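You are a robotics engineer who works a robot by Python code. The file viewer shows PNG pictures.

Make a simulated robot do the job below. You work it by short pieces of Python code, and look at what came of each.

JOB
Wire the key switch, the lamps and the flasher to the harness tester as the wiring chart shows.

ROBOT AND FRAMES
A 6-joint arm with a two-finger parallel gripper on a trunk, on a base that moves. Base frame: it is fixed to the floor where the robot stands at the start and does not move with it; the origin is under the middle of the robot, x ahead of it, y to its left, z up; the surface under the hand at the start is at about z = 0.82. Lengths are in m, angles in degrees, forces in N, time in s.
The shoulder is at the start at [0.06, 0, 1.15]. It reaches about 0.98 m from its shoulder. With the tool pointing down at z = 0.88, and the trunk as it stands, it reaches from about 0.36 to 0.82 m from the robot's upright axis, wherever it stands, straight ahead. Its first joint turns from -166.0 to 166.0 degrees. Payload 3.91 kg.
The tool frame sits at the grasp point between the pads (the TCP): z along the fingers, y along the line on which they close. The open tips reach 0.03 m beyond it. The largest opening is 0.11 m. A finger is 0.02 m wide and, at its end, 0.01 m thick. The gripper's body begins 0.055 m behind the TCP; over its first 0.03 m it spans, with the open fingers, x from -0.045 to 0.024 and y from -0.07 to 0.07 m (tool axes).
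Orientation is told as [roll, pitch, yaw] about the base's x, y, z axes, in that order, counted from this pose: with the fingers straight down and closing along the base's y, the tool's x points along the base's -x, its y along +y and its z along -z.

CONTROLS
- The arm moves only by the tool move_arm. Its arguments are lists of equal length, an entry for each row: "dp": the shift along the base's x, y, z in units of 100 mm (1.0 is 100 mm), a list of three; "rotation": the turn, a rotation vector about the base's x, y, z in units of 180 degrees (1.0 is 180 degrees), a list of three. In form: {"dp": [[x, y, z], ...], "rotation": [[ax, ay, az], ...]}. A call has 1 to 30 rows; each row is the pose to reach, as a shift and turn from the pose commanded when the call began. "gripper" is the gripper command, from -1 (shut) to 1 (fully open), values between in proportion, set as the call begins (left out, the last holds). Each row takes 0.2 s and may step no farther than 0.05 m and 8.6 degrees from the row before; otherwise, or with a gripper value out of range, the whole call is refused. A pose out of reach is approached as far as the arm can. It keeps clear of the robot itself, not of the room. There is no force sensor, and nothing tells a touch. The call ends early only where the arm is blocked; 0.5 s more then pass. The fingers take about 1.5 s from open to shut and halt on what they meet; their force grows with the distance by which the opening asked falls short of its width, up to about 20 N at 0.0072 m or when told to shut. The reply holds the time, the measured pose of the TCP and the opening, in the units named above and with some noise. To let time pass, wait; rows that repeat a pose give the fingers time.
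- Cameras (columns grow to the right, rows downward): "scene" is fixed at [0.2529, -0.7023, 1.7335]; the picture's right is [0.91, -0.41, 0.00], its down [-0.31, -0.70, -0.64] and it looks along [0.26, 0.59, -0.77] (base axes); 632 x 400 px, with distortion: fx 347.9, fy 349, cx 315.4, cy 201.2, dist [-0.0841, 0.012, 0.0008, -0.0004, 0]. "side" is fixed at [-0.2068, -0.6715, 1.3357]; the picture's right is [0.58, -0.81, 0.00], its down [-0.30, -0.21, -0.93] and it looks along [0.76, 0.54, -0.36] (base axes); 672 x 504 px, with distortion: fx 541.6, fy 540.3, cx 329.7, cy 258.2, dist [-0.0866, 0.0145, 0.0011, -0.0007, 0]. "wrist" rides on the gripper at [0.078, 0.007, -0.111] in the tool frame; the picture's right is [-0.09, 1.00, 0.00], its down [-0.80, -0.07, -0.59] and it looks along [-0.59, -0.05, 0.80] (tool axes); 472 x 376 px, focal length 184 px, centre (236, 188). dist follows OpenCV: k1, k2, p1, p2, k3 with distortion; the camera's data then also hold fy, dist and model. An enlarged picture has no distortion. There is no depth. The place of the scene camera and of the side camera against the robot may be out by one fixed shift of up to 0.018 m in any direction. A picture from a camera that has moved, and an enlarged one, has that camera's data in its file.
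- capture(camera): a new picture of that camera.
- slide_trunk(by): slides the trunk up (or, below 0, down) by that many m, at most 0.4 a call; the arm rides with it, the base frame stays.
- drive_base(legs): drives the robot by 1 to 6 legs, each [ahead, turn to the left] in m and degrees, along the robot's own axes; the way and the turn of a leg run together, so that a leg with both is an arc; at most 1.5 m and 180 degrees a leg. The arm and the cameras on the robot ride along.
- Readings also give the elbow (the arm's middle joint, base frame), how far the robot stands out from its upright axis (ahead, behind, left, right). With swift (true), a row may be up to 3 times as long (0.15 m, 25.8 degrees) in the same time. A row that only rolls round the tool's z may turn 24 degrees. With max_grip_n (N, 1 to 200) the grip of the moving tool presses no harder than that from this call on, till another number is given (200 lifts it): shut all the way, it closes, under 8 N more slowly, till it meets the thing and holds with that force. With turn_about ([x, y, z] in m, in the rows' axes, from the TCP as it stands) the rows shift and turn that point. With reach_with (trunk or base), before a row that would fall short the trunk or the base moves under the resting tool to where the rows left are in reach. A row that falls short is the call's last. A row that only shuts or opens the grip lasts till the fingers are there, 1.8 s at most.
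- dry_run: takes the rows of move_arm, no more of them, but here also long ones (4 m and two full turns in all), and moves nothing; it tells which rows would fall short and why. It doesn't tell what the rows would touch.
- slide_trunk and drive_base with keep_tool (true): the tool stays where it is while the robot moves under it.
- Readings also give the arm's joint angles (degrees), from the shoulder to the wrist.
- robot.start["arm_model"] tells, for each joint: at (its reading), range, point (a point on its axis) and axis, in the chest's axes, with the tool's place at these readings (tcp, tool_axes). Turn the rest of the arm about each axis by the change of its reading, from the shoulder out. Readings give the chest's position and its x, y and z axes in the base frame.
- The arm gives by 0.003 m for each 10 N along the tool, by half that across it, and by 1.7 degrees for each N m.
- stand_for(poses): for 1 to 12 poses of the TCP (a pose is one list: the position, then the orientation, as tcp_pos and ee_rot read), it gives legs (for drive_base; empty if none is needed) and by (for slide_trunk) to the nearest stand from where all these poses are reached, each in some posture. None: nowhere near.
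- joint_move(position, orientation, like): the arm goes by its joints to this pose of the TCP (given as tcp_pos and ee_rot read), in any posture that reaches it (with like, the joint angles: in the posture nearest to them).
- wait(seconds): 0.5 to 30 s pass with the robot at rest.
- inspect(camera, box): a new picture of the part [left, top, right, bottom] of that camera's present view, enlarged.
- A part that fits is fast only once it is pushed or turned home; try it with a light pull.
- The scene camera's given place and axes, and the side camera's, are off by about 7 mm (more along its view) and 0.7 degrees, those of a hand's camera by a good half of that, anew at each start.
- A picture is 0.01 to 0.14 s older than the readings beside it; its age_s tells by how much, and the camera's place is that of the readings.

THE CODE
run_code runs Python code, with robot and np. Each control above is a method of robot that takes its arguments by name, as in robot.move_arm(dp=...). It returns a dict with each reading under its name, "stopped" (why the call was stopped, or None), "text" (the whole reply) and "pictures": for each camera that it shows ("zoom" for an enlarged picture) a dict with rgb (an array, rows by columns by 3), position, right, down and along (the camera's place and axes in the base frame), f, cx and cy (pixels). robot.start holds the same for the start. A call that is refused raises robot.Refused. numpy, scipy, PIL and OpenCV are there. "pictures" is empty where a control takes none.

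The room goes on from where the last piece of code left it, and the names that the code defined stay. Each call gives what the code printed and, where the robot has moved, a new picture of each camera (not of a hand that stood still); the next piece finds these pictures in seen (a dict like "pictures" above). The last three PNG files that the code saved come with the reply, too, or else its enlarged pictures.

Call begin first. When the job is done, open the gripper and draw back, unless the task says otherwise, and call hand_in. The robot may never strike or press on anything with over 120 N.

Request:
begin()

```text
The code runs in /workdir/runs/start0.
time: 0.0
tcp_pos: [0.3044, -0.3026, 1.2706]
ee_rot: [-0.1, 0.0, 0.0]
finger_gap: 0.1101
joint angles: [51.2, -1.9, 0.0, 109.3, 0.0, 72.6, -51.2]
elbow: [0.0778, -0.0198, 1.5502]
trunk travel left (down, up): [-0.575, 0.035]
robot x, y, heading: [-0.0018, -0.0001, 0.0]
stands out: [0.358, 0.26, 0.263, 0.373]
chest position: [0.0002, 0.0004, 1.1504]
chest axes: [[1.0, 0.0001, 0.0], [-0.0001, 1.0, 0.0], [0.0, 0.0, 1.0]]
at 0 s; pictures: scene, wrist, side
```

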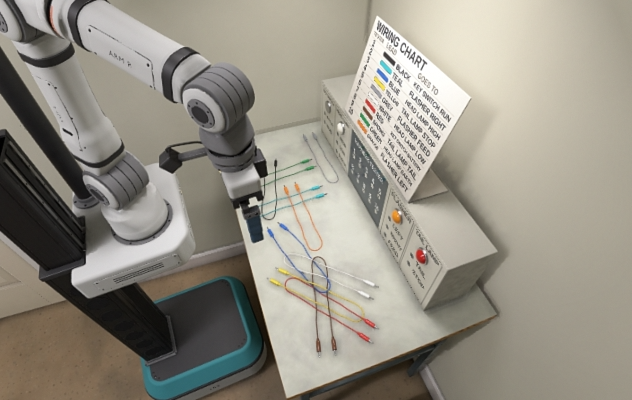

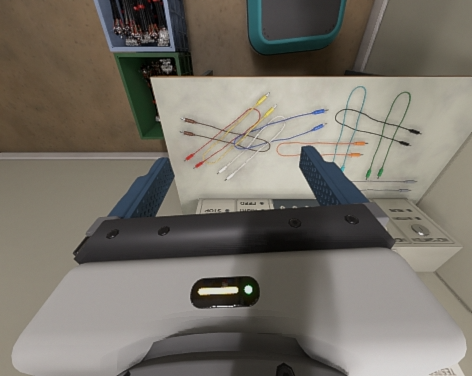

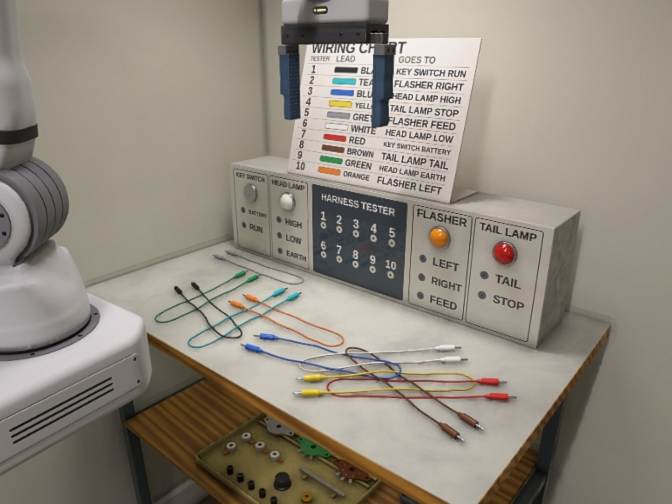

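```python
import json
print({k:v for k,v in robot.start.items() if k not in('pictures','text')})
for k,p in robot.start['pictures'].items():
    print(k,{a:b for a,b in p.items() if a!='rgb'})
from PIL import Image
r=robot.inspect(camera='side',box=[280,30,500,210]); Image.fromarray(r['pictures']['zoom']['rgb']).save('a.png')
print({a:b for a,b in r['pictures']['zoom'].items() if a!='rgb'}, r['pictures']['zoom']['rgb'].shape)
r=robot.inspect(camera='side',box=[220,150,580,350]); Image.fromarray(r['pictures']['zoom']['rgb']).save('b.png')
r=robot.inspect(camera='scene',box=[220,110,420,370]); Image.fromarray(r['pictures']['zoom']['rgb']).save('c.png')
```

```text
{'stopped': None, 'time': 0.0, 'tcp_pos': [0.3044, -0.3026, 1.2706], 'ee_rot': [-0.1, 0.0, 0.0], 'finger_gap': 0.1101, 'joint angles': [51.2, -1.9, 0.0, 109.3, 0.0, 72.6, -51.2], 'elbow': [0.0778, -0.0198, 1.5502], 'trunk travel left (down, up)': [-0.575, 0.035], 'robot x, y, heading': [-0.0018, -0.0001, 0.0], 'stands out': [0.358, 0.26, 0.263, 0.373], 'chest position': [0.0002, 0.0004, 1.1504], 'chest axes': [[1.0, 0.0001, 0.0], [-0.0001, 1.0, 0.0], [0.0, 0.0, 1.0]], 'arm_model': {'at': [51.22, -1.85, 0.0, 109.27, 0.0, 72.59, -51.23], 'range': [[-164.0, 164.0], [-84.0, 118.0], [0.0, 0.0], [2.0, 147.0], [-164.0, 164.0], [-115.0, 115.0], [-172.0, 172.0]], 'point': [[0.06, 0.0, -0.1598], [0.06, 0.0, 0.0002], [0.0575, 0.003, 0.1201], [0.0755, -0.0194, 0.4012], [0.1534, -0.1163, 0.4018], [0.3037, -0.3034, 0.3265], [0.3037, -0.3034, 0.2565]], 'axis': [[0.0, 0.0, -1.0], [0.7796, 0.6263, 0.0], [0.0, 0.0, 0.0], [0.7796, 0.6263, 0.0], [0.5976, -0.7439, -0.2993], [0.7796, 0.6263, 0.0], [-0.0001, 0.0001, -1.0]], 'slides': [False, False, False, False, False, False, False], 'tcp': [0.3037, -0.3034, 0.1215], 'tool_axes': [[-1.0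, -0.0001, 0.0001], [-0.0001, 1.0, 0.0001], [-0.0001, 0.0001, -1.0]]}}
scene {'position': array([ 0.2529, -0.7023,  1.7335]), 'right': array([ 0.912 , -0.4102,  0.    ]), 'down': array([-0.3144, -0.6989, -0.6424]), 'along': array([ 0.2636,  0.5859, -0.7663]), 'f': 347.9, 'cx': 315.4, 'cy': 201.2, 'fy': 349.0, 'dist': array([-0.0841,  0.012 ,  0.0008, -0.0004,  0.    ]), 'model': 'radial', 'age_s': 0.062}
wrist {'position': array([ 0.2259, -0.2965,  1.3827]), 'right': array([ 8.700e-02,  9.962e-01, -5.000e-04]), 'down': array([ 0.8016, -0.0697,  0.5939]), 'along': array([ 0.5916, -0.0522, -0.8046]), 'f': 184.3, 'cx': 236.0, 'cy': 188.0, 'age_s': 0.036}
side {'position': array([-0.2068, -0.6715,  1.3357]), 'right': array([ 0.5824, -0.8129,  0.    ]), 'down': array([-0.2953, -0.2115, -0.9317]), 'along': array([ 0.7574,  0.5426, -0.3632]), 'f': 541.6, 'cx': 329.7, 'cy': 258.2, 'fy': 540.3, 'dist': array([-0.0866,  0.0145,  0.0011, -0.0007,  0.    ]), 'model': 'radial', 'age_s': 0.068}
{'position': array([-0.2068, -0.6715,  1.3357]), 'right': array([ 0.5824, -0.8129,  0.    ]), 'down': array([-0.2953, -0.2115, -0.9317]), 'along': array([ 0.7574,  0.5426, -0.3632]), 'f': 1467.8, 'cx': 167.3, 'cy': 636.6, 'age_s': 0.068} (506, 672, 3)
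at 0 s; pictures: a.png, b.png, c.png
```

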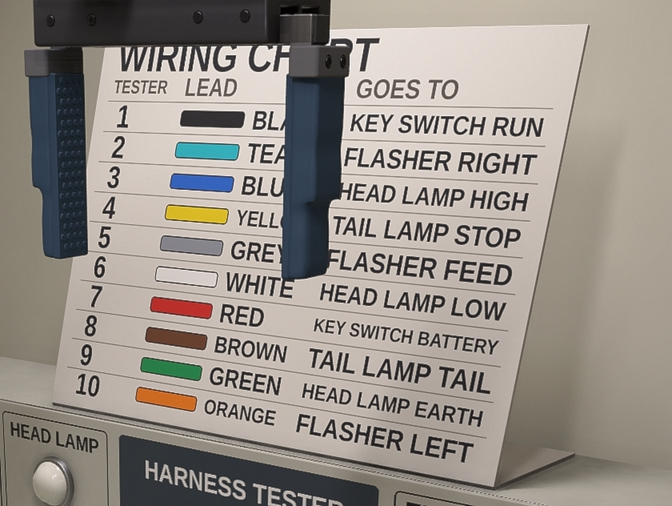

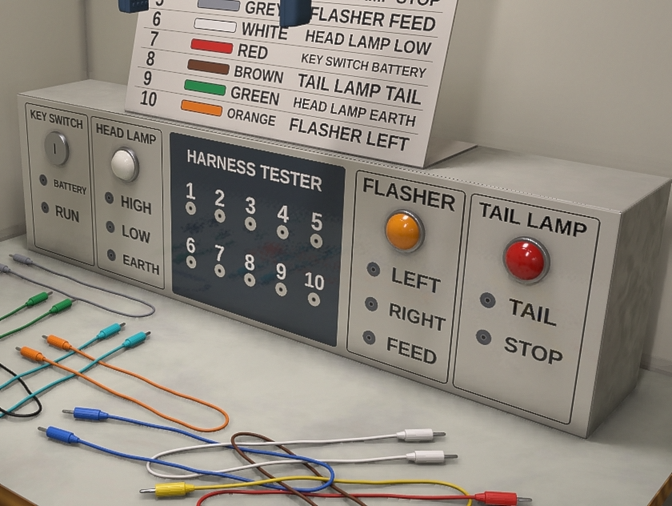

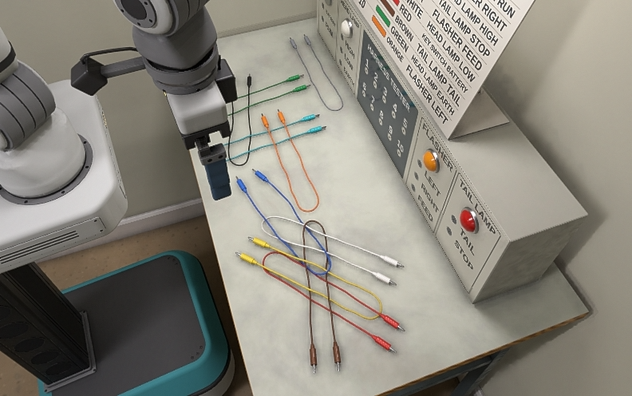

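```python
import cv2
from scipy.spatial.transform import Rotation as Rot
from scipy.optimize import least_squares
np.set_printoptions(precision=4,suppress=True,linewidth=160)
R0=np.diag([-1.,1,-1])
def rpy2R(e): return Rot.from_euler('xyz',e,degrees=True).as_matrix()@R0
def R2rpy(R): return Rot.from_matrix(R@R0.T).as_euler('xyz',degrees=True)
def camR(p): return np.array([p['right'],p['down'],p['along']]).T
def Kof(p): return np.array([[p['f'],0,p['cx']],[0,p.get('fy',p['f']),p['cy']],[0,0,1.]])
def ray(p,uv):
    uv=np.array(uv,float).reshape(1,1,2)
    n=cv2.undistortPoints(uv,Kof(p),np.array(p.get('dist',np.zeros(5)),float))[0,0]
    d=camR(p)@np.array([n[0],n[1],1]); return np.array(p['position']),d/np.linalg.norm(d)
def proj(p,X):
    X=np.atleast_2d(np.array(X,float)); Xc=(X-p['position'])@camR(p)
    uv,_=cv2.projectPoints(Xc,np.zeros(3),np.zeros(3),Kof(p),np.array(p.get('dist',np.zeros(5)),float))
    return uv[:,0,:].squeeze()
def tri(obs):
    A=np.zeros((3,3));b=np.zeros(3);rs=[ray(p,uv) for p,uv in obs]
    for o,d in rs:
        M=np.eye(3)-np.outer(d,d);A+=M;b+=M@o
    X=np.linalg.solve(A,b)
    return X,[round(float(np.linalg.norm(np.cross(X-o,d))),4) for o,d in rs]
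def onz(p,uv,z):
    o,d=ray(p,uv); return o+d*(z-o[2])/d[2]
S0=robot.start['pictures']
sc,sd=S0['scene'],S0['side']
for n,a,b in [('tail lamp',(423,255),(504,253)),('flasher lamp',(397,216),(438,238)),('head lamp',(340,128),(286,201)),('box corner bottom',(424,309),(536,348)),('box back top',(497,250),(580,211)),('table far right',(497,316),(611,324)),('brown1',(319,346),(450,431)),('grey',(305,137),(220,257)),('chart tr',(471,97),(481,38))]:
    print(n,tri([(sc,a),(sd,b)]))
r=robot.inspect(camera='wrist',box=[150,70,300,210]); Image.fromarray(r['pictures']['zoom']['rgb']).save('a.png')
r=robot.inspect(camera='wrist',box=[280,70,430,210]); Image.fromarray(r['pictures']['zoom']['rgb']).save('b.png')
r=robot.inspect(camera='scene',box=[130,90,290,230]); Image.fromarray(r['pictures']['zoom']['rgb']).save('c.png')
print(r.keys())
```

```text
tail lamp (array([ 0.671 , -0.4113,  1.0086]), [0.0009, 0.0009])
flasher lamp (array([ 0.6782, -0.2834,  1.0079]), [0.001, 0.001])
head lamp (array([0.705 , 0.1041, 1.0107]), [0.0001, 0.0001])
box corner bottom (array([ 0.6687, -0.4885,  0.8479]), [0.0025, 0.0025])
box back top (array([ 0.799 , -0.4995,  1.0703]), [0.0029, 0.0029])
table far right (array([ 0.834 , -0.588 ,  0.8518]), [0.0003, 0.0003])
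brown1 (array([ 0.3733, -0.4577,  0.8494]), [0.0008, 0.0008])
grey (array([0.6546, 0.2854, 0.8504]), [0.0028, 0.0028])
chart tr (array([ 0.7639, -0.3015,  1.3597]), [0.0007, 0.0007])
dict_keys(['stopped', 'text', '2.75 times; it has an f, cx and cy of its own', 'pictures'])
at 0 s; pictures: a.png, b.png, c.png
```

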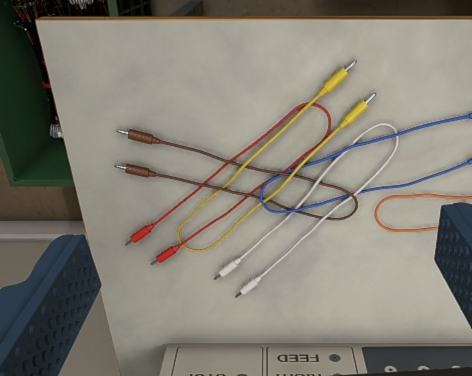

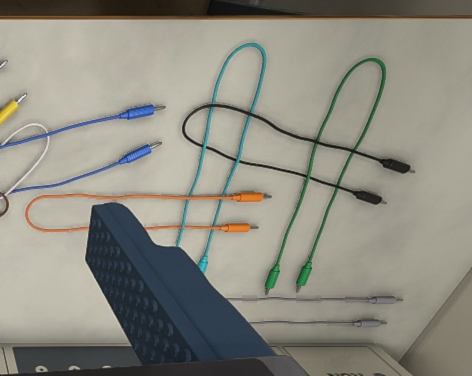

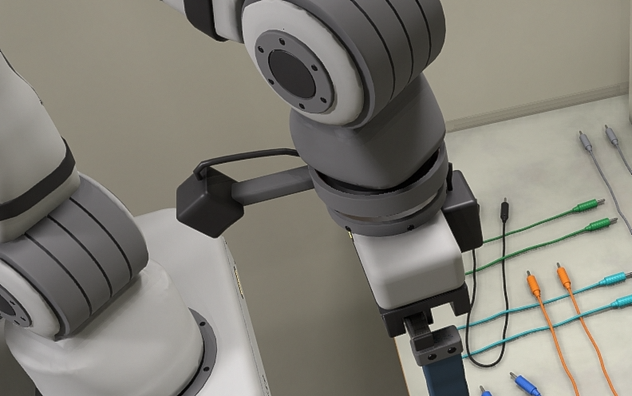

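```python
rs=[robot.wait(seconds=0.5) for i in range(8)]
P=np.array([r['tcp_pos'] for r in rs]);E=np.array([r['ee_rot'] for r in rs])
print(P.mean(0),P.std(0),E.mean(0),E.std(0))
print(np.array([r['joint angles'] for r in rs]).std(0), [r['finger_gap'] for r in rs])
class C: pass
cmd=C(); cmd.p=P.mean(0); cmd.R=rpy2R(E.mean(0)); cmd.last=rs[-1]
def rows_to(p0,Ra,p1,Rb,step,astep):
    rv=Rot.from_matrix(Rb@Ra.T).as_rotvec()
    n=int(max(1,np.ceil(np.linalg.norm(p1-p0)/step-1e-9),np.ceil(np.degrees(np.linalg.norm(rv))/astep-1e-9)))
    return [(p0+(p1-p0)*k/n,Rot.from_rotvec(rv*k/n).as_matrix()@Ra) for k in range(1,n+1)]
def enc(rows):
    return dict(dp=[((p-cmd.p)*10).tolist() for p,R in rows],rotation=[(Rot.from_matrix(R@cmd.R.T).as_rotvec()/np.pi).tolist() for p,R in rows])
def run_rows(rows,**kw):
    r=None
    while rows:
        k=min(30,len(rows))
        while k>1 and max(np.linalg.norm(Rot.from_matrix(R@cmd.R.T).as_rotvec()) for p,R in rows[:k])>np.radians(170): k-=1
        ch,rows=rows[:k],rows[k:]
        r=robot.move_arm(**enc(ch),**kw); cmd.last=r
        cmd.p,cmd.R=ch[-1][0].copy(),ch[-1][1].copy()
        if r['stopped']:
            print('STOPPED',r['text'])
            cmd.p=np.array(r['tcp_pos']);cmd.R=rpy2R(r['ee_rot'])
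            raise RuntimeError('stopped')
    return r
def goto(p=None,R=None,step=0.03,astep=7,hold=0,**kw):
    p=cmd.p if p is None else np.array(p,float)
    R=cmd.R if R is None else (np.array(R) if np.ndim(R)==2 else rpy2R(R))
    rows=rows_to(cmd.p,cmd.R,p,R,step,astep); rows+= [rows[-1]]*hold
    return run_rows(rows,**kw)
def err(r=None):
    r=r or cmd.last
    return (np.array(r['tcp_pos'])-cmd.p)*1000,np.degrees(Rot.from_matrix(rpy2R(r['ee_rot'])@cmd.R.T).as_rotvec())
def st(r=None):
    r=r or cmd.last
    e=err(r)
    print('t',r['time'],'tcp',r['tcp_pos'],r['ee_rot'],'gap',r['finger_gap'],'err',e[0].round(1),e[1].round(1),'J',r['joint angles'])
def save(rgb,n): Image.fromarray(rgb).save(n)
r=goto([0.45,-0.1,1.12],[0,-30,0]); st(); print(r['text'])
```

```text
[ 0.3044 -0.3026  1.2705] [0. 0. 0.] [-0.1  0.   0. ] [0. 0. 0.]
[0.     0.0331 0.     0.     0.     0.     0.    ] [0.1101, 0.1101, 0.1101, 0.1101, 0.1101, 0.1101, 0.1101, 0.1101]
t 6.5 tcp [0.4484, -0.1008, 1.121] [-0.2, -29.6, -0.1] gap 0.1101 err [-1.6 -0.8  1. ] [-0.2  0.4 -0.2] J [19.2, -1.2, 0.0, 139.5, 35.0, 16.1, -50.7]
time: 6.5
tcp_pos: [0.4484, -0.1008, 1.121]
ee_rot: [-0.2, -29.6, -0.1]
finger_gap: 0.1101
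joint angles: [19.2, -1.2, 0.0, 139.5, 35.0, 16.1, -50.7]
elbow: [0.0885, -0.0103, 1.5498]
joints allow a turn about the tool's z of: [220.0, -120.0]
trunk travel left (down, up): [-0.575, 0.035]
robot x, y, heading: [-0.0018, -0.0001, 0.0]
stands out: [0.472, 0.26, 0.263, 0.263]
chest position: [0.0, 0.0004, 1.1505]
chest axes: [[1.0, 0.0001, 0.0002], [-0.0001, 1.0, 0.0], [-0.0002, 0.0, 1.0]]
at 6 s; pictures: scene, wrist, side
```

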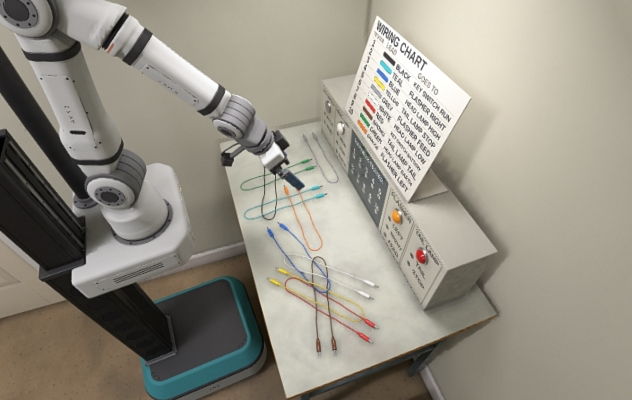

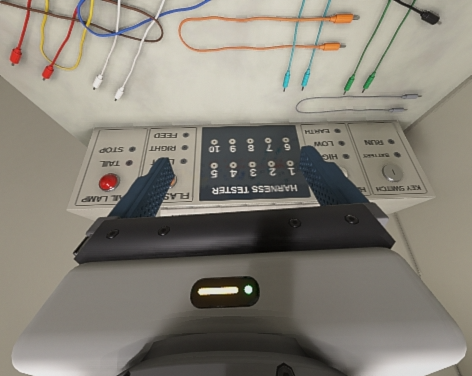

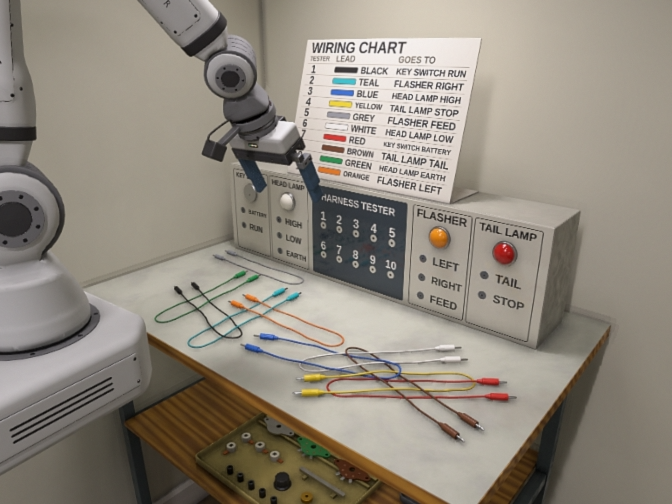

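```python
r=robot.wait(seconds=1); st(r)
r=robot.wait(seconds=1); st(r)
AM=robot.start['arm_model']
def fk(q,full=False):
    T=np.eye(4);pts=[]
    for i in range(7):
        pts.append((T@np.r_[AM['point'][i],1])[:3])
        if i==2: continue
        a=np.array(AM['axis'][i]);a=a/np.linalg.norm(a);p=np.array(AM['point'][i])
        R=Rot.from_rotvec(a*np.radians(q[i]-AM['at'][i])).as_matrix()
        M=np.eye(4);M[:3,:3]=R;M[:3,3]=p-R@p;T=T@M
    P=(T@np.r_[AM['tcp'],1])[:3];R=T[:3,:3]@np.array(AM['tool_axes']).T
    return (P,R,pts) if full else (P,R)
P,R=fk(r['joint angles']);print(P+r['chest position'],R2rpy(R))
def ik(p,R,q0,chest):
    idx=[0,1,3,4,5,6]
    def f(x):
        q=np.zeros(7);q[idx]=x;P,Rr=fk(q)
        return np.r_[(P+chest-p),0.2*Rot.from_matrix(Rr@R.T).as_rotvec()]
    s=least_squares(f,np.array(q0,float)[idx],method='lm');q=np.zeros(7);q[idx]=s.x
    return q,np.linalg.norm(s.fun)
for cz in (1.15,1.0,0.9,0.8,0.7):
    print(cz)
    for y in(-0.4,-0.1,0.0,0.22):
        print('  ',y,[ik(np.array([0.63,y,z]),rpy2R([0,-35,-4]),[0,20,0,100,0,30,0],np.array([0,0,cz]))[0].round(0).tolist() for z in (0.9,1.0)])
def zoom(cam,box,name=None):
    p=robot.inspect(camera=cam,box=[int(round(b)) for b in box])['pictures']['zoom']
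    if name: save(p['rgb'],name)
    return p
p=zoom('wrist',[200,120,300,200],'a.png');print({a:b for a,b in p.items() if a!='rgb'})
p=zoom('wrist',[270,0,370,80],'b.png')
p=zoom('side',[190,90,330,200],'c.png')
```

```text
t 7.5 tcp [0.4493, -0.099, 1.1212] [0.0, -29.6, -0.1] gap 0.1101 err [-0.7  1.   1.2] [ 0.   0.4 -0.1] J [19.1, -1.1, 0.0, 139.5, 35.3, 16.2, -50.9]
t 8.5 tcp [0.4493, -0.0991, 1.1212] [0.0, -29.6, -0.1] gap 0.1101 err [-0.7  0.9  1.2] [ 0.   0.4 -0.1] J [19.1, -1.1, 0.0, 139.5, 35.3, 16.2, -50.9]
[ 0.4488 -0.0992  1.1215] [  0.0044 -29.6277  -0.0769]
1.15
   -0.4 [[41.0, 56.0, 0.0, 89.0, 72.0, 21.0, -103.0], [41.0, 45.0, 0.0, 90.0, 54.0, 25.0, -83.0]]
   -0.1 [[11.0, 45.0, 0.0, 117.0, -15.0, -17.0, 8.0], [11.0, 32.0, 0.0, 118.0, -42.0, -6.0, 36.0]]
   0.0 [[-1.0, 44.0, 0.0, 118.0, 9.0, -18.0, -5.0], [-1.0, 31.0, 0.0, 120.0, 27.0, -6.0, -22.0]]
   0.22 [[-27.0, 48.0, 0.0, 108.0, 68.0, -18.0, -41.0], [-27.0, 36.0, 0.0, 109.0, 101.0, -17.0, -76.0]]
1.0
   -0.4 [[41.0, 41.0, 0.0, 89.0, 46.0, 29.0, -74.0], [41.0, 34.0, 0.0, 84.0, 34.0, 38.0, -60.0]]
   -0.1 [[11.0, 26.0, 0.0, 117.0, 66.0, 5.0, -72.0], [11.0, 17.0, 0.0, 112.0, 15.0, 17.0, -21.0]]
   0.0 [[-1.0, 25.0, 0.0, 119.0, -71.0, 3.0, 75.0], [-1.0, 16.0, 0.0, 114.0, -11.0, 16.0, 15.0]]
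   0.22 [[-27.0, 31.0, 0.0, 109.0, -62.0, 19.0, 86.0], [-27.0, 22.0, 0.0, 104.0, -38.0, 28.0, 61.0]]
0.9
   -0.4 [[41.0, 34.0, 0.0, 84.0, 34.0, 38.0, -60.0], [41.0, 30.0, 0.0, 75.0, 27.0, 49.0, -50.0]]
   -0.1 [[11.0, 17.0, 0.0, 112.0, 15.0, 17.0, -21.0], [11.0, 10.0, 0.0, 104.0, 8.0, 31.0, -13.0]]
   0.0 [[-1.0, 16.0, 0.0, 114.0, -11.0, 16.0, 15.0], [-1.0, 9.0, 0.0, 106.0, -6.0, 30.0, 9.0]]
   0.22 [[-27.0, 22.0, 0.0, 104.0, -38.0, 28.0, 61.0], [-27.0, 17.0, 0.0, 96.0, -27.0, 40.0, 47.0]]
0.8
   -0.4 [[41.0, 30.0, 0.0, 75.0, 27.0, 49.0, -50.0], [41.0, 29.0, 0.0, 61.0, 23.0, 63.0, -43.0]]
   -0.1 [[11.0, 10.0, 0.0, 104.0, 8.0, 31.0, -13.0], [11.0, 8.0, 0.0, 92.0, 6.0, 46.0, -10.0]]
   0.0 [[-1.0, 9.0, 0.0, 106.0, -6.0, 30.0, 9.0], [-1.0, 6.0, 0.0, 93.0, -4.0, 45.0, 7.0]]
   0.22 [[-27.0, 17.0, 0.0, 96.0, -27.0, 40.0, 47.0], [-27.0, 14.0, 0.0, 83.0, -21.0, 53.0, 39.0]]
0.7
   -0.4 [[41.0, 29.0, 0.0, 61.0, 23.0, 63.0, -43.0], [41.0, 36.0, 0.0, 33.0, 20.0, 82.0, -34.0]]
   -0.1 [[11.0, 8.0, 0.0, 92.0, 6.0, 46.0, -10.0], [11.0, 9.0, 0.0, 75.0, 5.0, 62.0, -8.0]]
   0.0 [[-1.0, 6.0, 0.0, 93.0, -4.0, 45.0, 7.0], [-1.0, 7.0, 0.0, 77.0, -3.0, 61.0, 6.0]]
   0.22 [[-27.0, 14.0, 0.0, 83.0, -21.0, 53.0, 39.0], [-27.0, 16.0, 0.0, 65.0, -18.0, 69.0, 33.0]]
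{'position': array([ 0.3266, -0.093 ,  1.1792]), 'right': array([0.0765, 0.9961, 0.0424]), 'down': array([ 0.4026, -0.0698,  0.9127]), 'along': array([ 0.9121, -0.0527, -0.4065]), 'f': 866.2, 'cx': 170.2, 'cy': 319.6, 'age_s': 0.056}
at 8 s; pictures: scene, wrist, side, a.png, b.png, c.png
```

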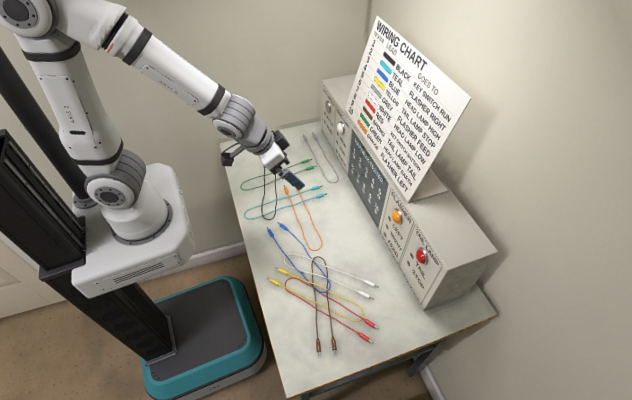

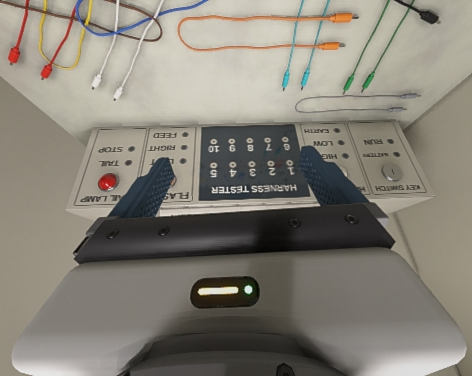

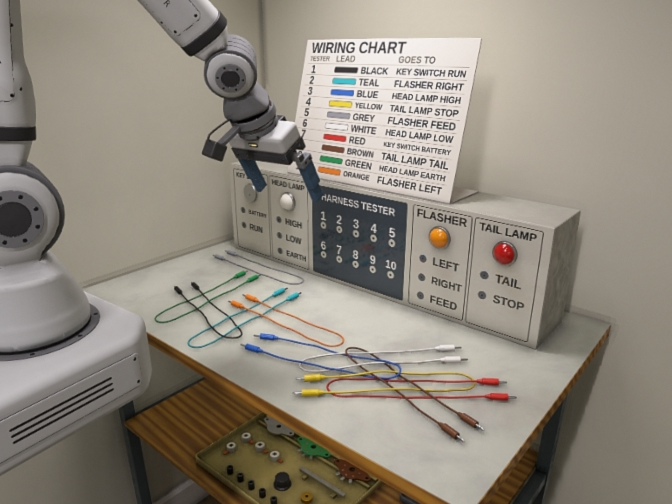

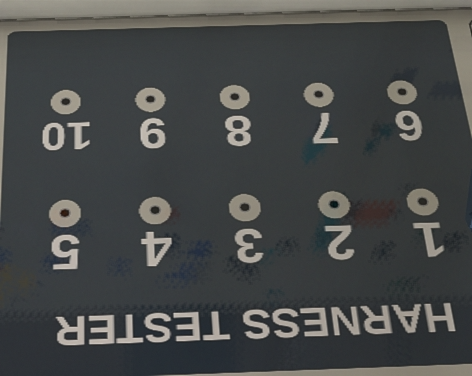

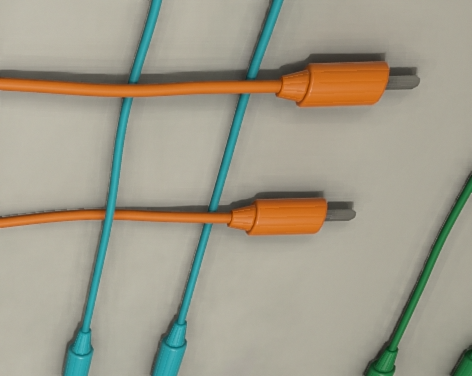

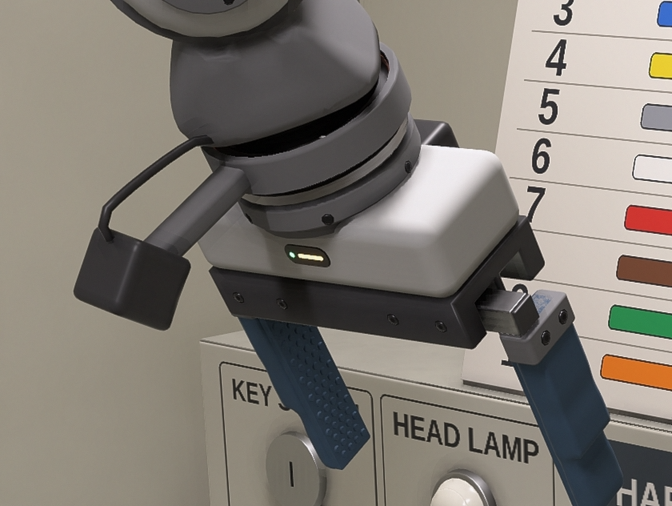

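```python
print('platform corner',tri([(sc,(186,258)),(sd,(143,352))]))
for uv in [(287,398),(250,250),(222,145)]: print('table edge',onz(sc,uv,0.845))
for uv in [(75,293),(186,258),(195,240),(175,175)]: print('plat',onz(sc,uv,0.97))
for uv in [(262,350),(235,280),(160,398)]: print('base',onz(sc,uv,0.25))
r=robot.slide_trunk(by=-0.15,keep_tool=True); print(r['text'])
```

```text
platform corner (array([ 0.1334, -0.1508,  0.9785]), [0.0095, 0.0095])
table edge [ 0.257 -0.534  0.845]
table edge [ 0.302  -0.1159  0.845 ]
table edge [0.3439 0.3856 0.845 ]
plat [-0.1378 -0.1432  0.97  ]
plat [ 0.1374 -0.1549  0.97  ]
plat [ 0.1703 -0.1096  0.97  ]
plat [0.1618 0.1568 0.97  ]
base [ 0.2318 -0.2095  0.25  ]
base [0.2197 0.147  0.25  ]
base [-0.1963 -0.2278  0.25  ]
time: 11.4
tcp_pos: [0.4491, -0.0992, 1.1217]
ee_rot: [-0.1, -29.6, -0.1]
finger_gap: 0.1101
joint angles: [19.1, -13.2, 0.0, 124.5, 14.2, 41.3, -27.5]
elbow: [0.008, 0.0188, 1.398]
trunk travel left (down, up): [-0.425, 0.185]
robot x, y, heading: [-0.0018, -0.0001, 0.0]
stands out: [0.472, 0.26, 0.263, 0.263]
chest position: [0.0002, 0.0002, 1.0]
chest axes: [[1.0, 0.0001, -0.0001], [-0.0001, 1.0, 0.0], [0.0001, 0.0, 1.0]]
at 11 s; pictures: scene, wrist, side
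```

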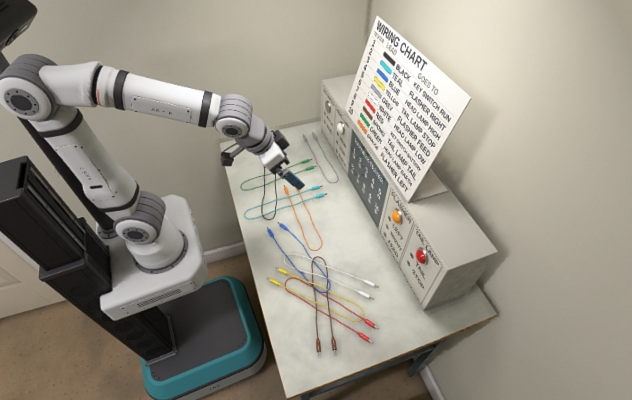

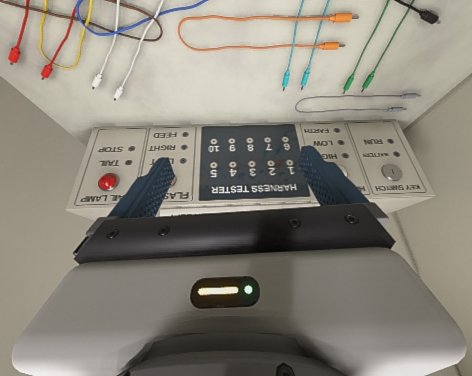

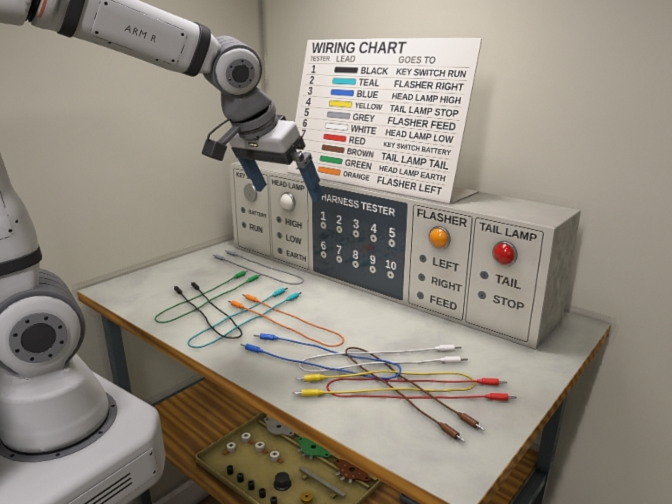

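```python
r=robot.slide_trunk(by=-0.15,keep_tool=True); cmd.last=r; st()
r=robot.wait(seconds=1); st(r)
cmd.p=np.array(r['tcp_pos']);cmd.R=rpy2R(r['ee_rot']);cmd.last=r
w=robot.capture(camera='wrist'); print(w.keys()); w=w['pictures']['wrist']
init={'T1':((290,163),(323,226)),'T2':((271,164),(339,230)),'T3':((252,164),(356,234)),'T4':((233,165),(374,238)),'T5':((214,165),(392,242)),
'T6':((285,140),(324,255)),'T7':((268,140),(339,259)),'T8':((250,141),(356,264)),'T9':((232,141),(373,269)),'T10':((214,142),(391,274)),
'BATTERY':((397,155),(242,210)),'RUN':((391,142),(243,225)),'HIGH':((346,156),(279,219)),'LOW':((342,143),(280,235)),'EARTH':((337,130),(280,251)),
'LEFT':((184,160),(422,258)),'RIGHT':((185,147),(421,277)),'FEED':((186,134),(420,295)),'TAIL':((129,163),(484,275)),'STOP':((132,149),(482,295))}
SK={}
for k,(a,b) in init.items():
    SK[k],e=tri([(w,a),(sd,b)]);print(k,SK[k],e)
```

```text
t 14.1 tcp [0.4483, -0.0996, 1.1215] [-0.1, -29.6, -0.1] gap 0.1101 err [-1.7  0.4  1.5] [-0.1  0.4 -0.1] J [19.2, -14.7, 0.0, 102.4, 10.3, 64.3, -21.3]
t 15.1 tcp [0.4482, -0.0995, 1.121] [-0.1, -29.6, -0.1] gap 0.1101 err [-1.8  0.5  1. ] [-0.1  0.4 -0.1] J [19.2, -14.7, 0.0, 102.5, 10.3, 64.2, -21.3]
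dict_keys(['stopped', 'text', 'taken', 'pictures'])
T1 [0.7199 0.0157 0.9575] [0.0069, 0.0069]
T2 [ 0.7178 -0.0297  0.9573] [0.0068, 0.0068]
T3 [ 0.7144 -0.0757  0.9568] [0.0081, 0.0081]
T4 [ 0.7129 -0.1215  0.9569] [0.0086, 0.0086]
T5 [ 0.7075 -0.167   0.9576] [0.0099, 0.0099]
T6 [0.7176 0.0126 0.89  ] [0.0069, 0.0069]
T7 [ 0.7134 -0.031   0.8903] [0.0081, 0.0081]
T8 [ 0.7139 -0.0762  0.8885] [0.0081, 0.0081]
T9 [ 0.7093 -0.1221  0.8883] [0.0089, 0.0089]
T10 [ 0.7069 -0.1677  0.8886] [0.0089, 0.0089]
BATTERY [0.6976 0.2433 0.9663] [0.0036, 0.0036]
RUN [0.7078 0.2531 0.9237] [0.0035, 0.0035]
HIGH [0.7159 0.1444 0.9526] [0.0077, 0.0077]
LOW [0.7209 0.1479 0.9111] [0.0077, 0.0077]
EARTH [0.7143 0.143  0.874 ] [0.0066, 0.0066]
LEFT [ 0.7007 -0.2394  0.9411] [0.0099, 0.0099]
RIGHT [ 0.7008 -0.2398  0.9016] [0.009, 0.009]
FEED [ 0.6996 -0.2399  0.8621] [0.0096, 0.0096]
TAIL [ 0.6916 -0.3715  0.9415] [0.0086, 0.0086]
STOP [ 0.6912 -0.3716  0.9012] [0.0088, 0.0088]
at 15 s; pictures: scene, wrist, side
```

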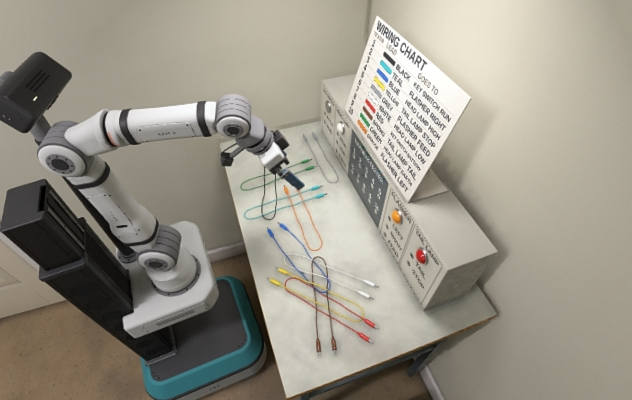

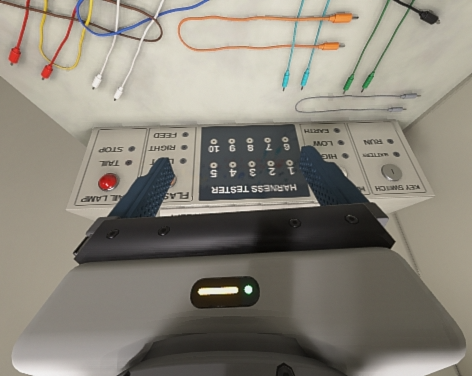

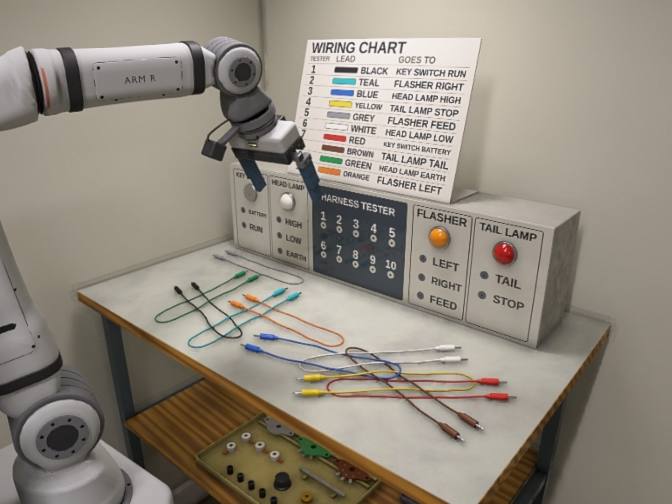

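```python
def settle(t=0.8):
    r=robot.wait(seconds=t); cmd.last=r; return r
def tcp(r=None):
    r=r or cmd.last
    return np.array(r['tcp_pos']),rpy2R(r['ee_rot'])
def cap(cam): return robot.capture(camera=cam)['pictures'][cam]
def box_at(uv,w,cam='wrist'):
    W,H={'wrist':(472,376),'side':(672,504),'scene':(632,400)}[cam]
    h=w*H/W
    l=min(max(uv[0]-w/2,0),W-w);t=min(max(uv[1]-h/2,0),H-h)
    return [l,t,l+w,t+h]
goto([0.58,-0.075,0.96],[0,-35,-4]); settle(); st()
w=cap('wrist')
p=zoom('wrist',box_at(proj(w,SK['T8']),80),'a.png')
p=zoom('wrist',box_at(proj(w,SK['RIGHT']),80),'b.png')
p=zoom('side',box_at(proj(sd,SK['TAIL']),112,'side'),'c.png')
```

```text
t 17.8 tcp [0.5819, -0.0736, 0.956] [0.4, -35.4, -4.1] gap 0.1101 err [ 1.9  1.4 -4. ] [ 0.3 -0.4  0.1] J [9.4, 2.8, 0.0, 112.6, 7.1, 29.5, -10.6]
at 18 s; pictures: scene, wrist, side, a.png, b.png, c.png
```

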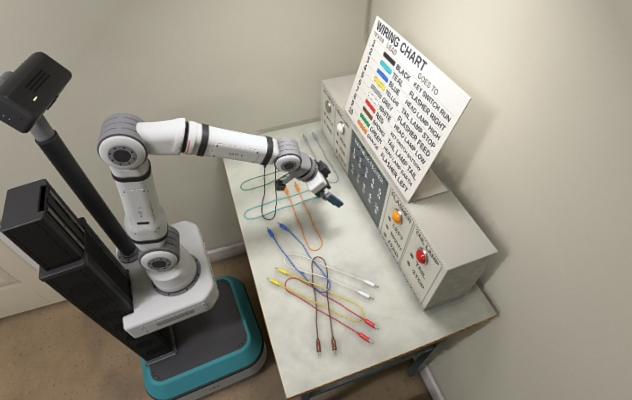

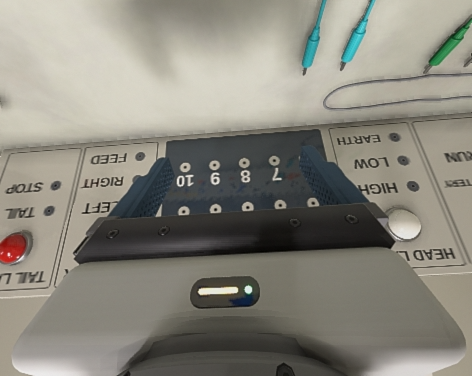

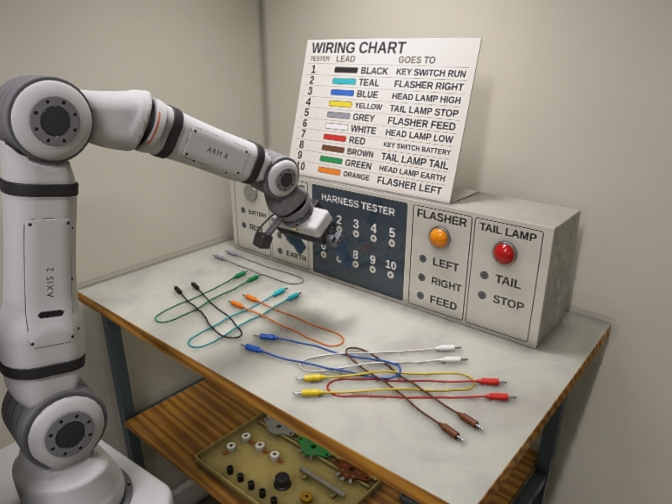

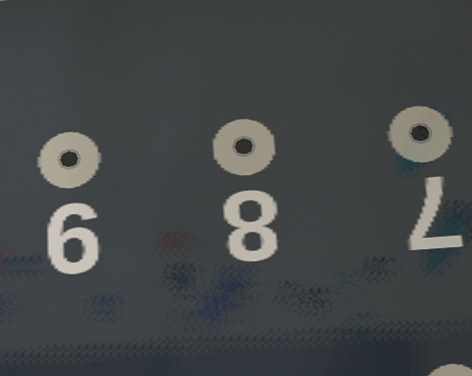

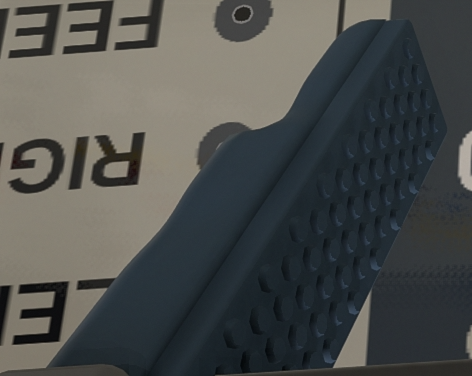

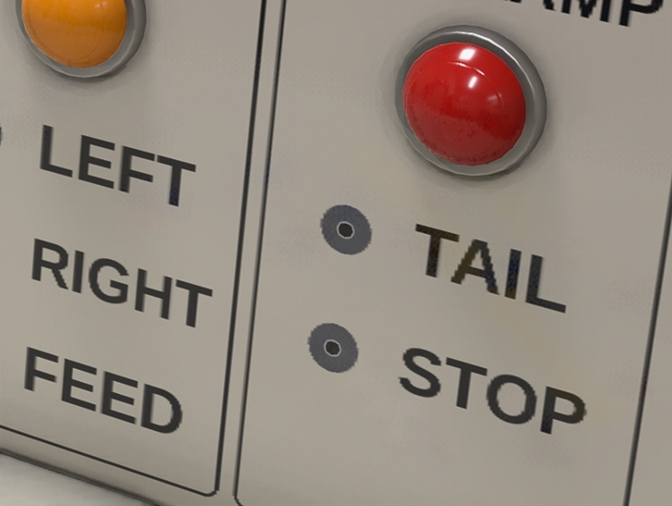

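```python
yawP=np.radians(-4.0)
def panel_axes(): 
    n=np.array([np.cos(yawP),np.sin(yawP),0]); u=np.array([-np.sin(yawP),np.cos(yawP),0]); return n,u,np.array([0,0,1.])
def rect(p,c,a,b,ha,hb,res):
    # image with columns along a, rows along b
    xs=np.arange(-ha,ha+res/2,res);ys=np.arange(-hb,hb+res/2,res)
    G=c+xs[None,:,None]*a+ys[:,None,None]*b
    if 'dist' in p and np.any(p['dist']):
        uv=proj(p,G.reshape(-1,3)).reshape(len(ys),len(xs),2)
    else:
        Xc=(G-p['position'])@camR(p); uv=np.stack([p['f']*Xc[...,0]/Xc[...,2]+p['cx'],p.get('fy',p['f'])*Xc[...,1]/Xc[...,2]+p['cy']],-1)
    uv=uv.astype(np.float32)
    return cv2.remap(p['rgb'],uv[...,0],uv[...,1],cv2.INTER_LINEAR),xs,ys
def find_socket(p,k,X=None,search=0.014):
    n,u,v=panel_axes();X=SK[k] if X is None else X;res=0.0002
    im,xs,ys=rect(p,X,-u,-v,search+0.01,search+0.01,res)
    g=im.astype(np.float32).mean(2)
    t=np.arange(-0.01,0.01+res/2,res);rr=np.hypot(t[None],t[:,None])
    T=np.where(rr<0.008,1.,0.15) if k[0]=='T' and k!='TAIL' else np.where(rr<0.008,0.35,1.)
    T=np.where(rr<0.0027,0.6,T);T=np.where(rr<0.0022,0.05,T);T=cv2.GaussianBlur(T.astype(np.float32),(0,0),1.5)
    m=cv2.matchTemplate(g,T,cv2.TM_CCOEFF_NORMED)
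    _,s,_,(i,j)=cv2.minMaxLoc(m)
    if 0<i<m.shape[1]-1 and 0<j<m.shape[0]-1:
        di=0.5*(m[j,i-1]-m[j,i+1])/(m[j,i-1]-2*m[j,i]+m[j,i+1]);dj=0.5*(m[j-1,i]-m[j+1,i])/(m[j-1,i]-2*m[j,i]+m[j+1,i])
    else: return None,0,None
    Y=X-u*(-search+(i+di)*res)-v*(-search+(j+dj)*res)
    return proj(p,Y),s,Y
OBS=[]
def nopix(p): return {a:b for a,b in p.items() if a!='rgb'}
def sight(tag,wd=100):
    r=settle(); w=cap('wrist'); left=[k for k in SK if 12<proj(w,SK[k])[0]<460 and 12<proj(w,SK[k])[1]<(205 if 90<proj(w,SK[k])[0]<380 else 260) and (SK[k]-w['position'])@w['along']>0.05]
    got=[]
    while left:
        left.sort(key=lambda k:proj(w,SK[k])[0])
        c=proj(w,SK[left[0]]); near=[k for k in left if proj(w,SK[k])[0]-c[0]<wd*0.6 and abs(proj(w,SK[k])[1]-c[1])<wd*0.4]
        c=np.mean([np.min([proj(w,SK[k]) for k in near],0),np.max([proj(w,SK[k]) for k in near],0)],0)
        p=zoom('wrist',box_at(c,wd))
        for k in near:
            uv,s,Y=find_socket(p,k)
            if s>0.85: OBS.append(dict(tag=tag,k=k,uv=uv,cam=nopix(p),s=s,tcp=tcp(r),cmd=(cmd.p.copy(),cmd.R.copy()),q=r['joint angles'],chest=r['chest position'])); got.append(k)
            left.remove(k)
    print(tag,len(got),got,err()[0].round(1),err()[1].round(1))
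    return p
sight(0)
poses=[([0.60,-0.075,1.01],[0,-35,-4]),([0.60,-0.28,0.97],[0,-35,-4]),([0.60,0.18,1.0],[0,-35,-4]),([0.50,0.1,1.05],[0,-40,-30]),([0.50,-0.25,1.05],[0,-40,25]),([0.5,-0.1,1.0],[0,-45,-4])]
for i,(p_,e) in enumerate(poses):
    goto(p_,e); p=sight(i+1)
save(p['rgb'][::2,::2],'a.png')
```

```text
0 8 ['TAIL', 'STOP', 'FEED', 'T10', 'T9', 'T8', 'T7', 'EARTH'] [ 1.9  1.4 -3.9] [ 0.3 -0.4  0.1]
1 17 ['TAIL', 'STOP', 'LEFT', 'RIGHT', 'T5', 'T10', 'FEED', 'T9', 'T8', 'T3', 'T4', 'T7', 'T6', 'T2', 'EARTH', 'LOW', 'HIGH'] [-0.1 -0.7 -2.2] [ 0.3 -0.4  0.2]
2 11 ['STOP', 'FEED', 'RIGHT', 'T10', 'LEFT', 'T4', 'T9', 'T8', 'T3', 'T2', 'T7'] [ 0.2 -1.  -2.4] [ 0.3 -0.4  0.2]
3 10 ['T5', 'T4', 'T3', 'T10', 'T9', 'T8', 'T2', 'T7', 'T6', 'LOW'] [ 0.4 -3.5 -2.5] [ 0.3 -0.4  0.2]
4 9 ['FEED', 'T5', 'T9', 'T4', 'T3', 'T7', 'T2', 'T6', 'T1'] [ 0.2 -2.8 -2.5] [-0.  -0.7  0.2]
5 16 ['TAIL', 'STOP', 'FEED', 'RIGHT', 'LEFT', 'T10', 'T9', 'T5', 'T4', 'T8', 'T3', 'T7', 'T2', 'T6', 'EARTH', 'LOW'] [ 0.8  0.8 -0.4] [ 0.5 -0.4  0.3]
6 15 ['TAIL', 'STOP', 'FEED', 'RIGHT', 'T10', 'T5', 'T9', 'T4', 'T8', 'T3', 'T7', 'T2', 'T6', 'EARTH', 'LOW'] [ 1.3  1.2 -0.8] [ 0.3 -0.4  0.4]
at 36 s; pictures: scene, wrist, side, a.png
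```

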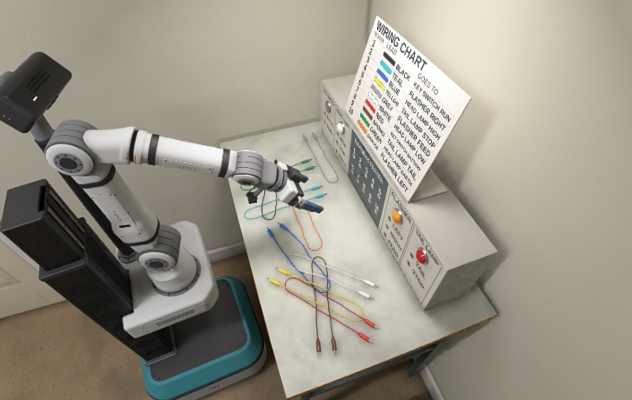

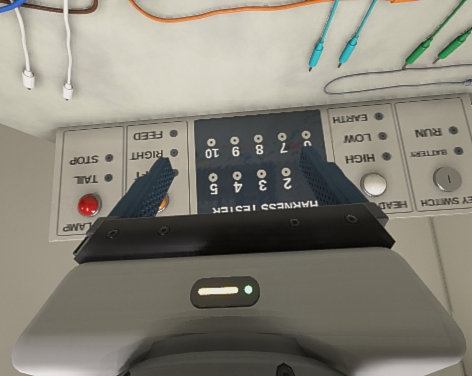

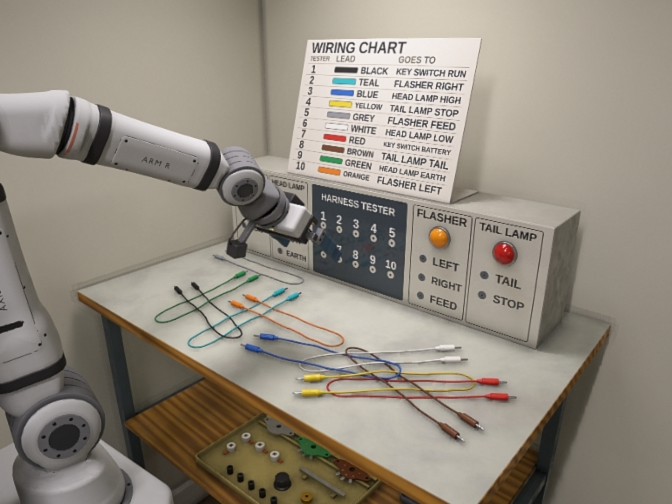

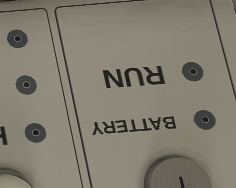

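```python
def mount(o):
    P,R=o['tcp'];return R.T@(o['cam']['position']-P),R.T@camR(o['cam'])
ms=[mount(o) for o in OBS]
print(np.mean([m[0] for m in ms],0),np.std([m[0] for m in ms],0))
M0t=np.mean([m[0] for m in ms],0);M0R=Rot.from_matrix([m[1] for m in ms]).mean().as_matrix();print(M0R)
def corr(p,x):
    q=dict(p);R=camR(p);u,_,vt=np.linalg.svd(R);R=u@vt
    q['position']=p['position']+R@x[:3];R=R@Rot.from_rotvec(x[3:6]).as_matrix()
    q['right'],q['down'],q['along']=R.T
    if len(x)>6: q['f']=p['f']*(1+x[6])
    return q
def pp(p,X):
    Xc=(X-p['position'])@camR(p);return np.array([p['f']*Xc[0]/Xc[2]+p['cx'],p['f']*Xc[1]/Xc[2]+p['cy']]),Xc[2]
def ba(obs,nf=6):
    ks=sorted({o['k'] for o in obs if sum(o2['k']==o['k'] for o2 in obs)>=2});obs=[o for o in obs if o['k'] in ks]
    def f(x):
        out=[]
        for o in obs:
            i=ks.index(o['k']);uv,z=pp(corr(o['cam'],x[:nf]),x[nf+3*i:nf+3*i+3]);out.append((uv-o['uv'])*z/o['cam']['f']*1000)
        return np.r_[np.ravel(out),x[:3]/0.004*0.3,x[3:6]/0.007*0.3]
    s=least_squares(f,np.r_[np.zeros(nf),np.ravel([SK[k] for k in ks])],loss='soft_l1',f_scale=0.5)
    res=s.fun[:-6].reshape(-1,2)
    print('x',s.x[:3]*1000,np.degrees(s.x[3:6]),s.x[6:nf],'rms',res.std())
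    for t in sorted({o['tag'] for o in obs}):
        m=np.array([o['tag']==t for o in obs]);print(t,res[m].mean(0).round(2),res[m].std(0).round(2))
    return s.x[:nf],{k:s.x[nf+3*i:nf+3*i+3] for i,k in enumerate(ks)}
XW,S2=ba(OBS)
for k in S2: print(k,S2[k])
XW7,S3=ba(OBS,7)
```

```text
[ 0.0777  0.0067 -0.1114] [0.0007 0.0009 0.0009]
[[-0.0874 -0.8011 -0.5921]
 [ 0.9962 -0.0701 -0.0523]
 [ 0.0004 -0.5944  0.8042]]
x [ 4.7467  8.4097 -4.4816] [-0.3391  0.0733  0.0699] [] rms 0.4325868360496547
0 [0.79 0.6 ] [0.86 0.2 ]
1 [-0.08 -0.01] [0.61 0.13]
2 [-0.14  0.01] [0.25 0.06]
3 [ 0.02 -0.16] [0.09 0.16]
4 [-0.03  0.6 ] [0.05 0.18]
5 [0.03 0.05] [0.12 0.14]
6 [-0.05 -0.51] [0.34 0.12]
EARTH [0.7332 0.1655 0.8638]
FEED [ 0.6989 -0.2358  0.863 ]
LEFT [ 0.6991 -0.2356  0.9434]
LOW [0.7316 0.1637 0.9048]
RIGHT [ 0.6989 -0.2357  0.9033]
STOP [ 0.6879 -0.3668  0.9028]
T10 [ 0.705  -0.1615  0.8886]
T2 [ 0.7161 -0.0234  0.9593]
T3 [ 0.7123 -0.0693  0.9592]
T4 [ 0.7085 -0.1154  0.9591]
T5 [ 0.7048 -0.1615  0.9589]
T6 [0.7201 0.0225 0.8893]
T7 [ 0.7165 -0.0234  0.8889]
T8 [ 0.7126 -0.0695  0.8889]
T9 [ 0.7088 -0.1155  0.8887]
TAIL [ 0.6877 -0.3669  0.9433]
x [ 5.4461 10.83   -6.5547] [-0.2965  0.0361  0.0729] [0.0064] rms 0.4219229962528306
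0 [0.77 0.58] [0.88 0.22]
1 [-0.13 -0.01] [0.53 0.11]
2 [-0.17 -0.03] [0.22 0.05]
3 [-0.04 -0.14] [0.08 0.16]
4 [0.01 0.54] [0.11 0.23]
5 [0.04 0.09] [0.1  0.16]
6 [-0.01 -0.48] [0.41 0.11]
at 36 s; pictures: none, as the robot has not moved
```

```python
def with_pose(o,P,R):
    q=dict(o);c=dict(o['cam']);c['position']=P+R@M0t;Rc=R@M0R;c['right'],c['down'],c['along']=Rc.T;q['cam']=c;return q
for t in range(7):
    o=[o for o in OBS if o['tag']==t]
    Pf,Rf=fk(o[0]['q']);Pf=Pf+o[0]['chest']
    c=o[0]['cam'];Rc=camR(c)@M0R.T;Pc=c['position']-Rc@M0t
    P0,Ra=o[0]['cmd']
    print(t,'cam',((Pc-P0)*1000).round(1),np.degrees(Rot.from_matrix(Rc@Ra.T).as_rotvec()).round(2),'tcp',((o[0]['tcp'][0]-P0)*1000).round(1),np.degrees(Rot.from_matrix(o[0]['tcp'][1]@Ra.T).as_rotvec()).round(2),'fk',((Pf-P0)*1000).round(1),np.degrees(Rot.from_matrix(Rf@Ra.T).as_rotvec()).round(2), 'spread',np.ptp([x['cam']['position'] for x in o],axis=0)*1000)
print('tcp');_=ba([with_pose(o,*o['tcp']) for o in OBS])
print('cmd');_=ba([with_pose(o,*o['cmd']) for o in OBS])
print('fk');_=ba([with_pose(o,fk(o['q'])[0]+o['chest'],fk(o['q'])[1]) for o in OBS])
```

```text
0 cam [-0.3  2.  -3.1] [ 0.32 -0.48  0.2 ] tcp [ 1.9  1.4 -3.9] [ 0.3  -0.42  0.13] fk [ 1.4  1.3 -2.7] [ 0.26 -0.46  0.21] spread [0. 0. 0.]
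1 cam [ 0.3 -0.2 -2.4] [ 0.31 -0.49  0.26] tcp [-0.1 -0.7 -2.2] [ 0.3  -0.42  0.23] fk [-0.6 -0.9 -2.2] [ 0.24 -0.4   0.23] spread [0. 0. 0.]
2 cam [ 1.6 -2.3 -2.7] [ 0.27 -0.53  0.19] tcp [ 0.2 -1.  -2.4] [ 0.3  -0.42  0.23] fk [ 1.8 -2.7 -2.3] [ 0.24 -0.5   0.17] spread [0. 0. 0.]
3 cam [ 1.7 -2.5 -2.4] [ 0.32 -0.33  0.34] tcp [ 0.4 -3.5 -2.5] [ 0.3  -0.42  0.23] fk [ 1.3 -2.6 -2.2] [ 0.27 -0.5   0.29] spread [0. 0. 0.]
4 cam [ 1.3 -1.7 -3.4] [ 0.12 -0.54  0.06] tcp [ 0.2 -2.8 -2.5] [-0.04 -0.67  0.16] fk [ 1.6 -1.8 -2.7] [ 0.05 -0.52  0.14] spread [0. 0. 0.]
5 cam [-0.  -0.2  0. ] [ 0.32 -0.48  0.21] tcp [ 0.8  0.8 -0.4] [ 0.46 -0.45  0.29] fk [ 0.3 -0.3 -0.9] [ 0.37 -0.4   0.28] spread [0. 0. 0.]
6 cam [ 1.1  0.3 -1. ] [ 0.41 -0.45  0.4 ] tcp [ 1.3  1.2 -0.8] [ 0.32 -0.42  0.35] fk [ 1.   0.7 -1. ] [ 0.31 -0.45  0.31] spread [0. 0. 0.]
tcp
x [ 4.091   6.89   -1.4455] [ 0.0909 -0.0624  0.0438] [] rms 0.34522884974401297
0 [0.31 0.53] [0.45 0.2 ]
1 [ 0.1  -0.32] [0.28 0.15]
2 [-0.1   0.17] [0.07 0.07]
3 [0.   0.12] [0.1  0.04]
4 [0.22 0.02] [0.13 0.07]
5 [0.16 0.12] [0.2  0.08]
6 [-0.58 -0.28] [0.41 0.1 ]
cmd
x [-0.8415 -0.3178  2.1731] [-0.7777  0.1446  0.355 ] [] rms 0.8719176677465358
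0 [ 1.26 -0.27] [0.79 0.19]
1 [-0.96 -0.28] [1.22 0.21]
2 [-1.43  0.19] [0.49 0.11]
3 [-0.64  0.4 ] [0.32 0.25]
4 [0.39 0.16] [0.28 0.32]
5 [0.18 0.29] [0.31 0.32]
6 [ 1.24 -0.28] [0.43 0.2 ]
fk
x [ 1.5459  7.2748 -3.5637] [-0.417  -0.0186  0.1023] [] rms 0.3468207323075872
0 [-0.   -0.06] [0.07 0.09]
1 [0.15 0.63] [0.16 0.19]
2 [ 0.21 -0.21] [0.14 0.1 ]
3 [ 0.13 -0.34] [0.12 0.1 ]
4 [-0.13  0.41] [0.06 0.2 ]
5 [-0.01  0.06] [0.13 0.21]
6 [-0.45 -0.33] [0.35 0.12]
at 36 s; pictures: none, as the robot has not moved
```

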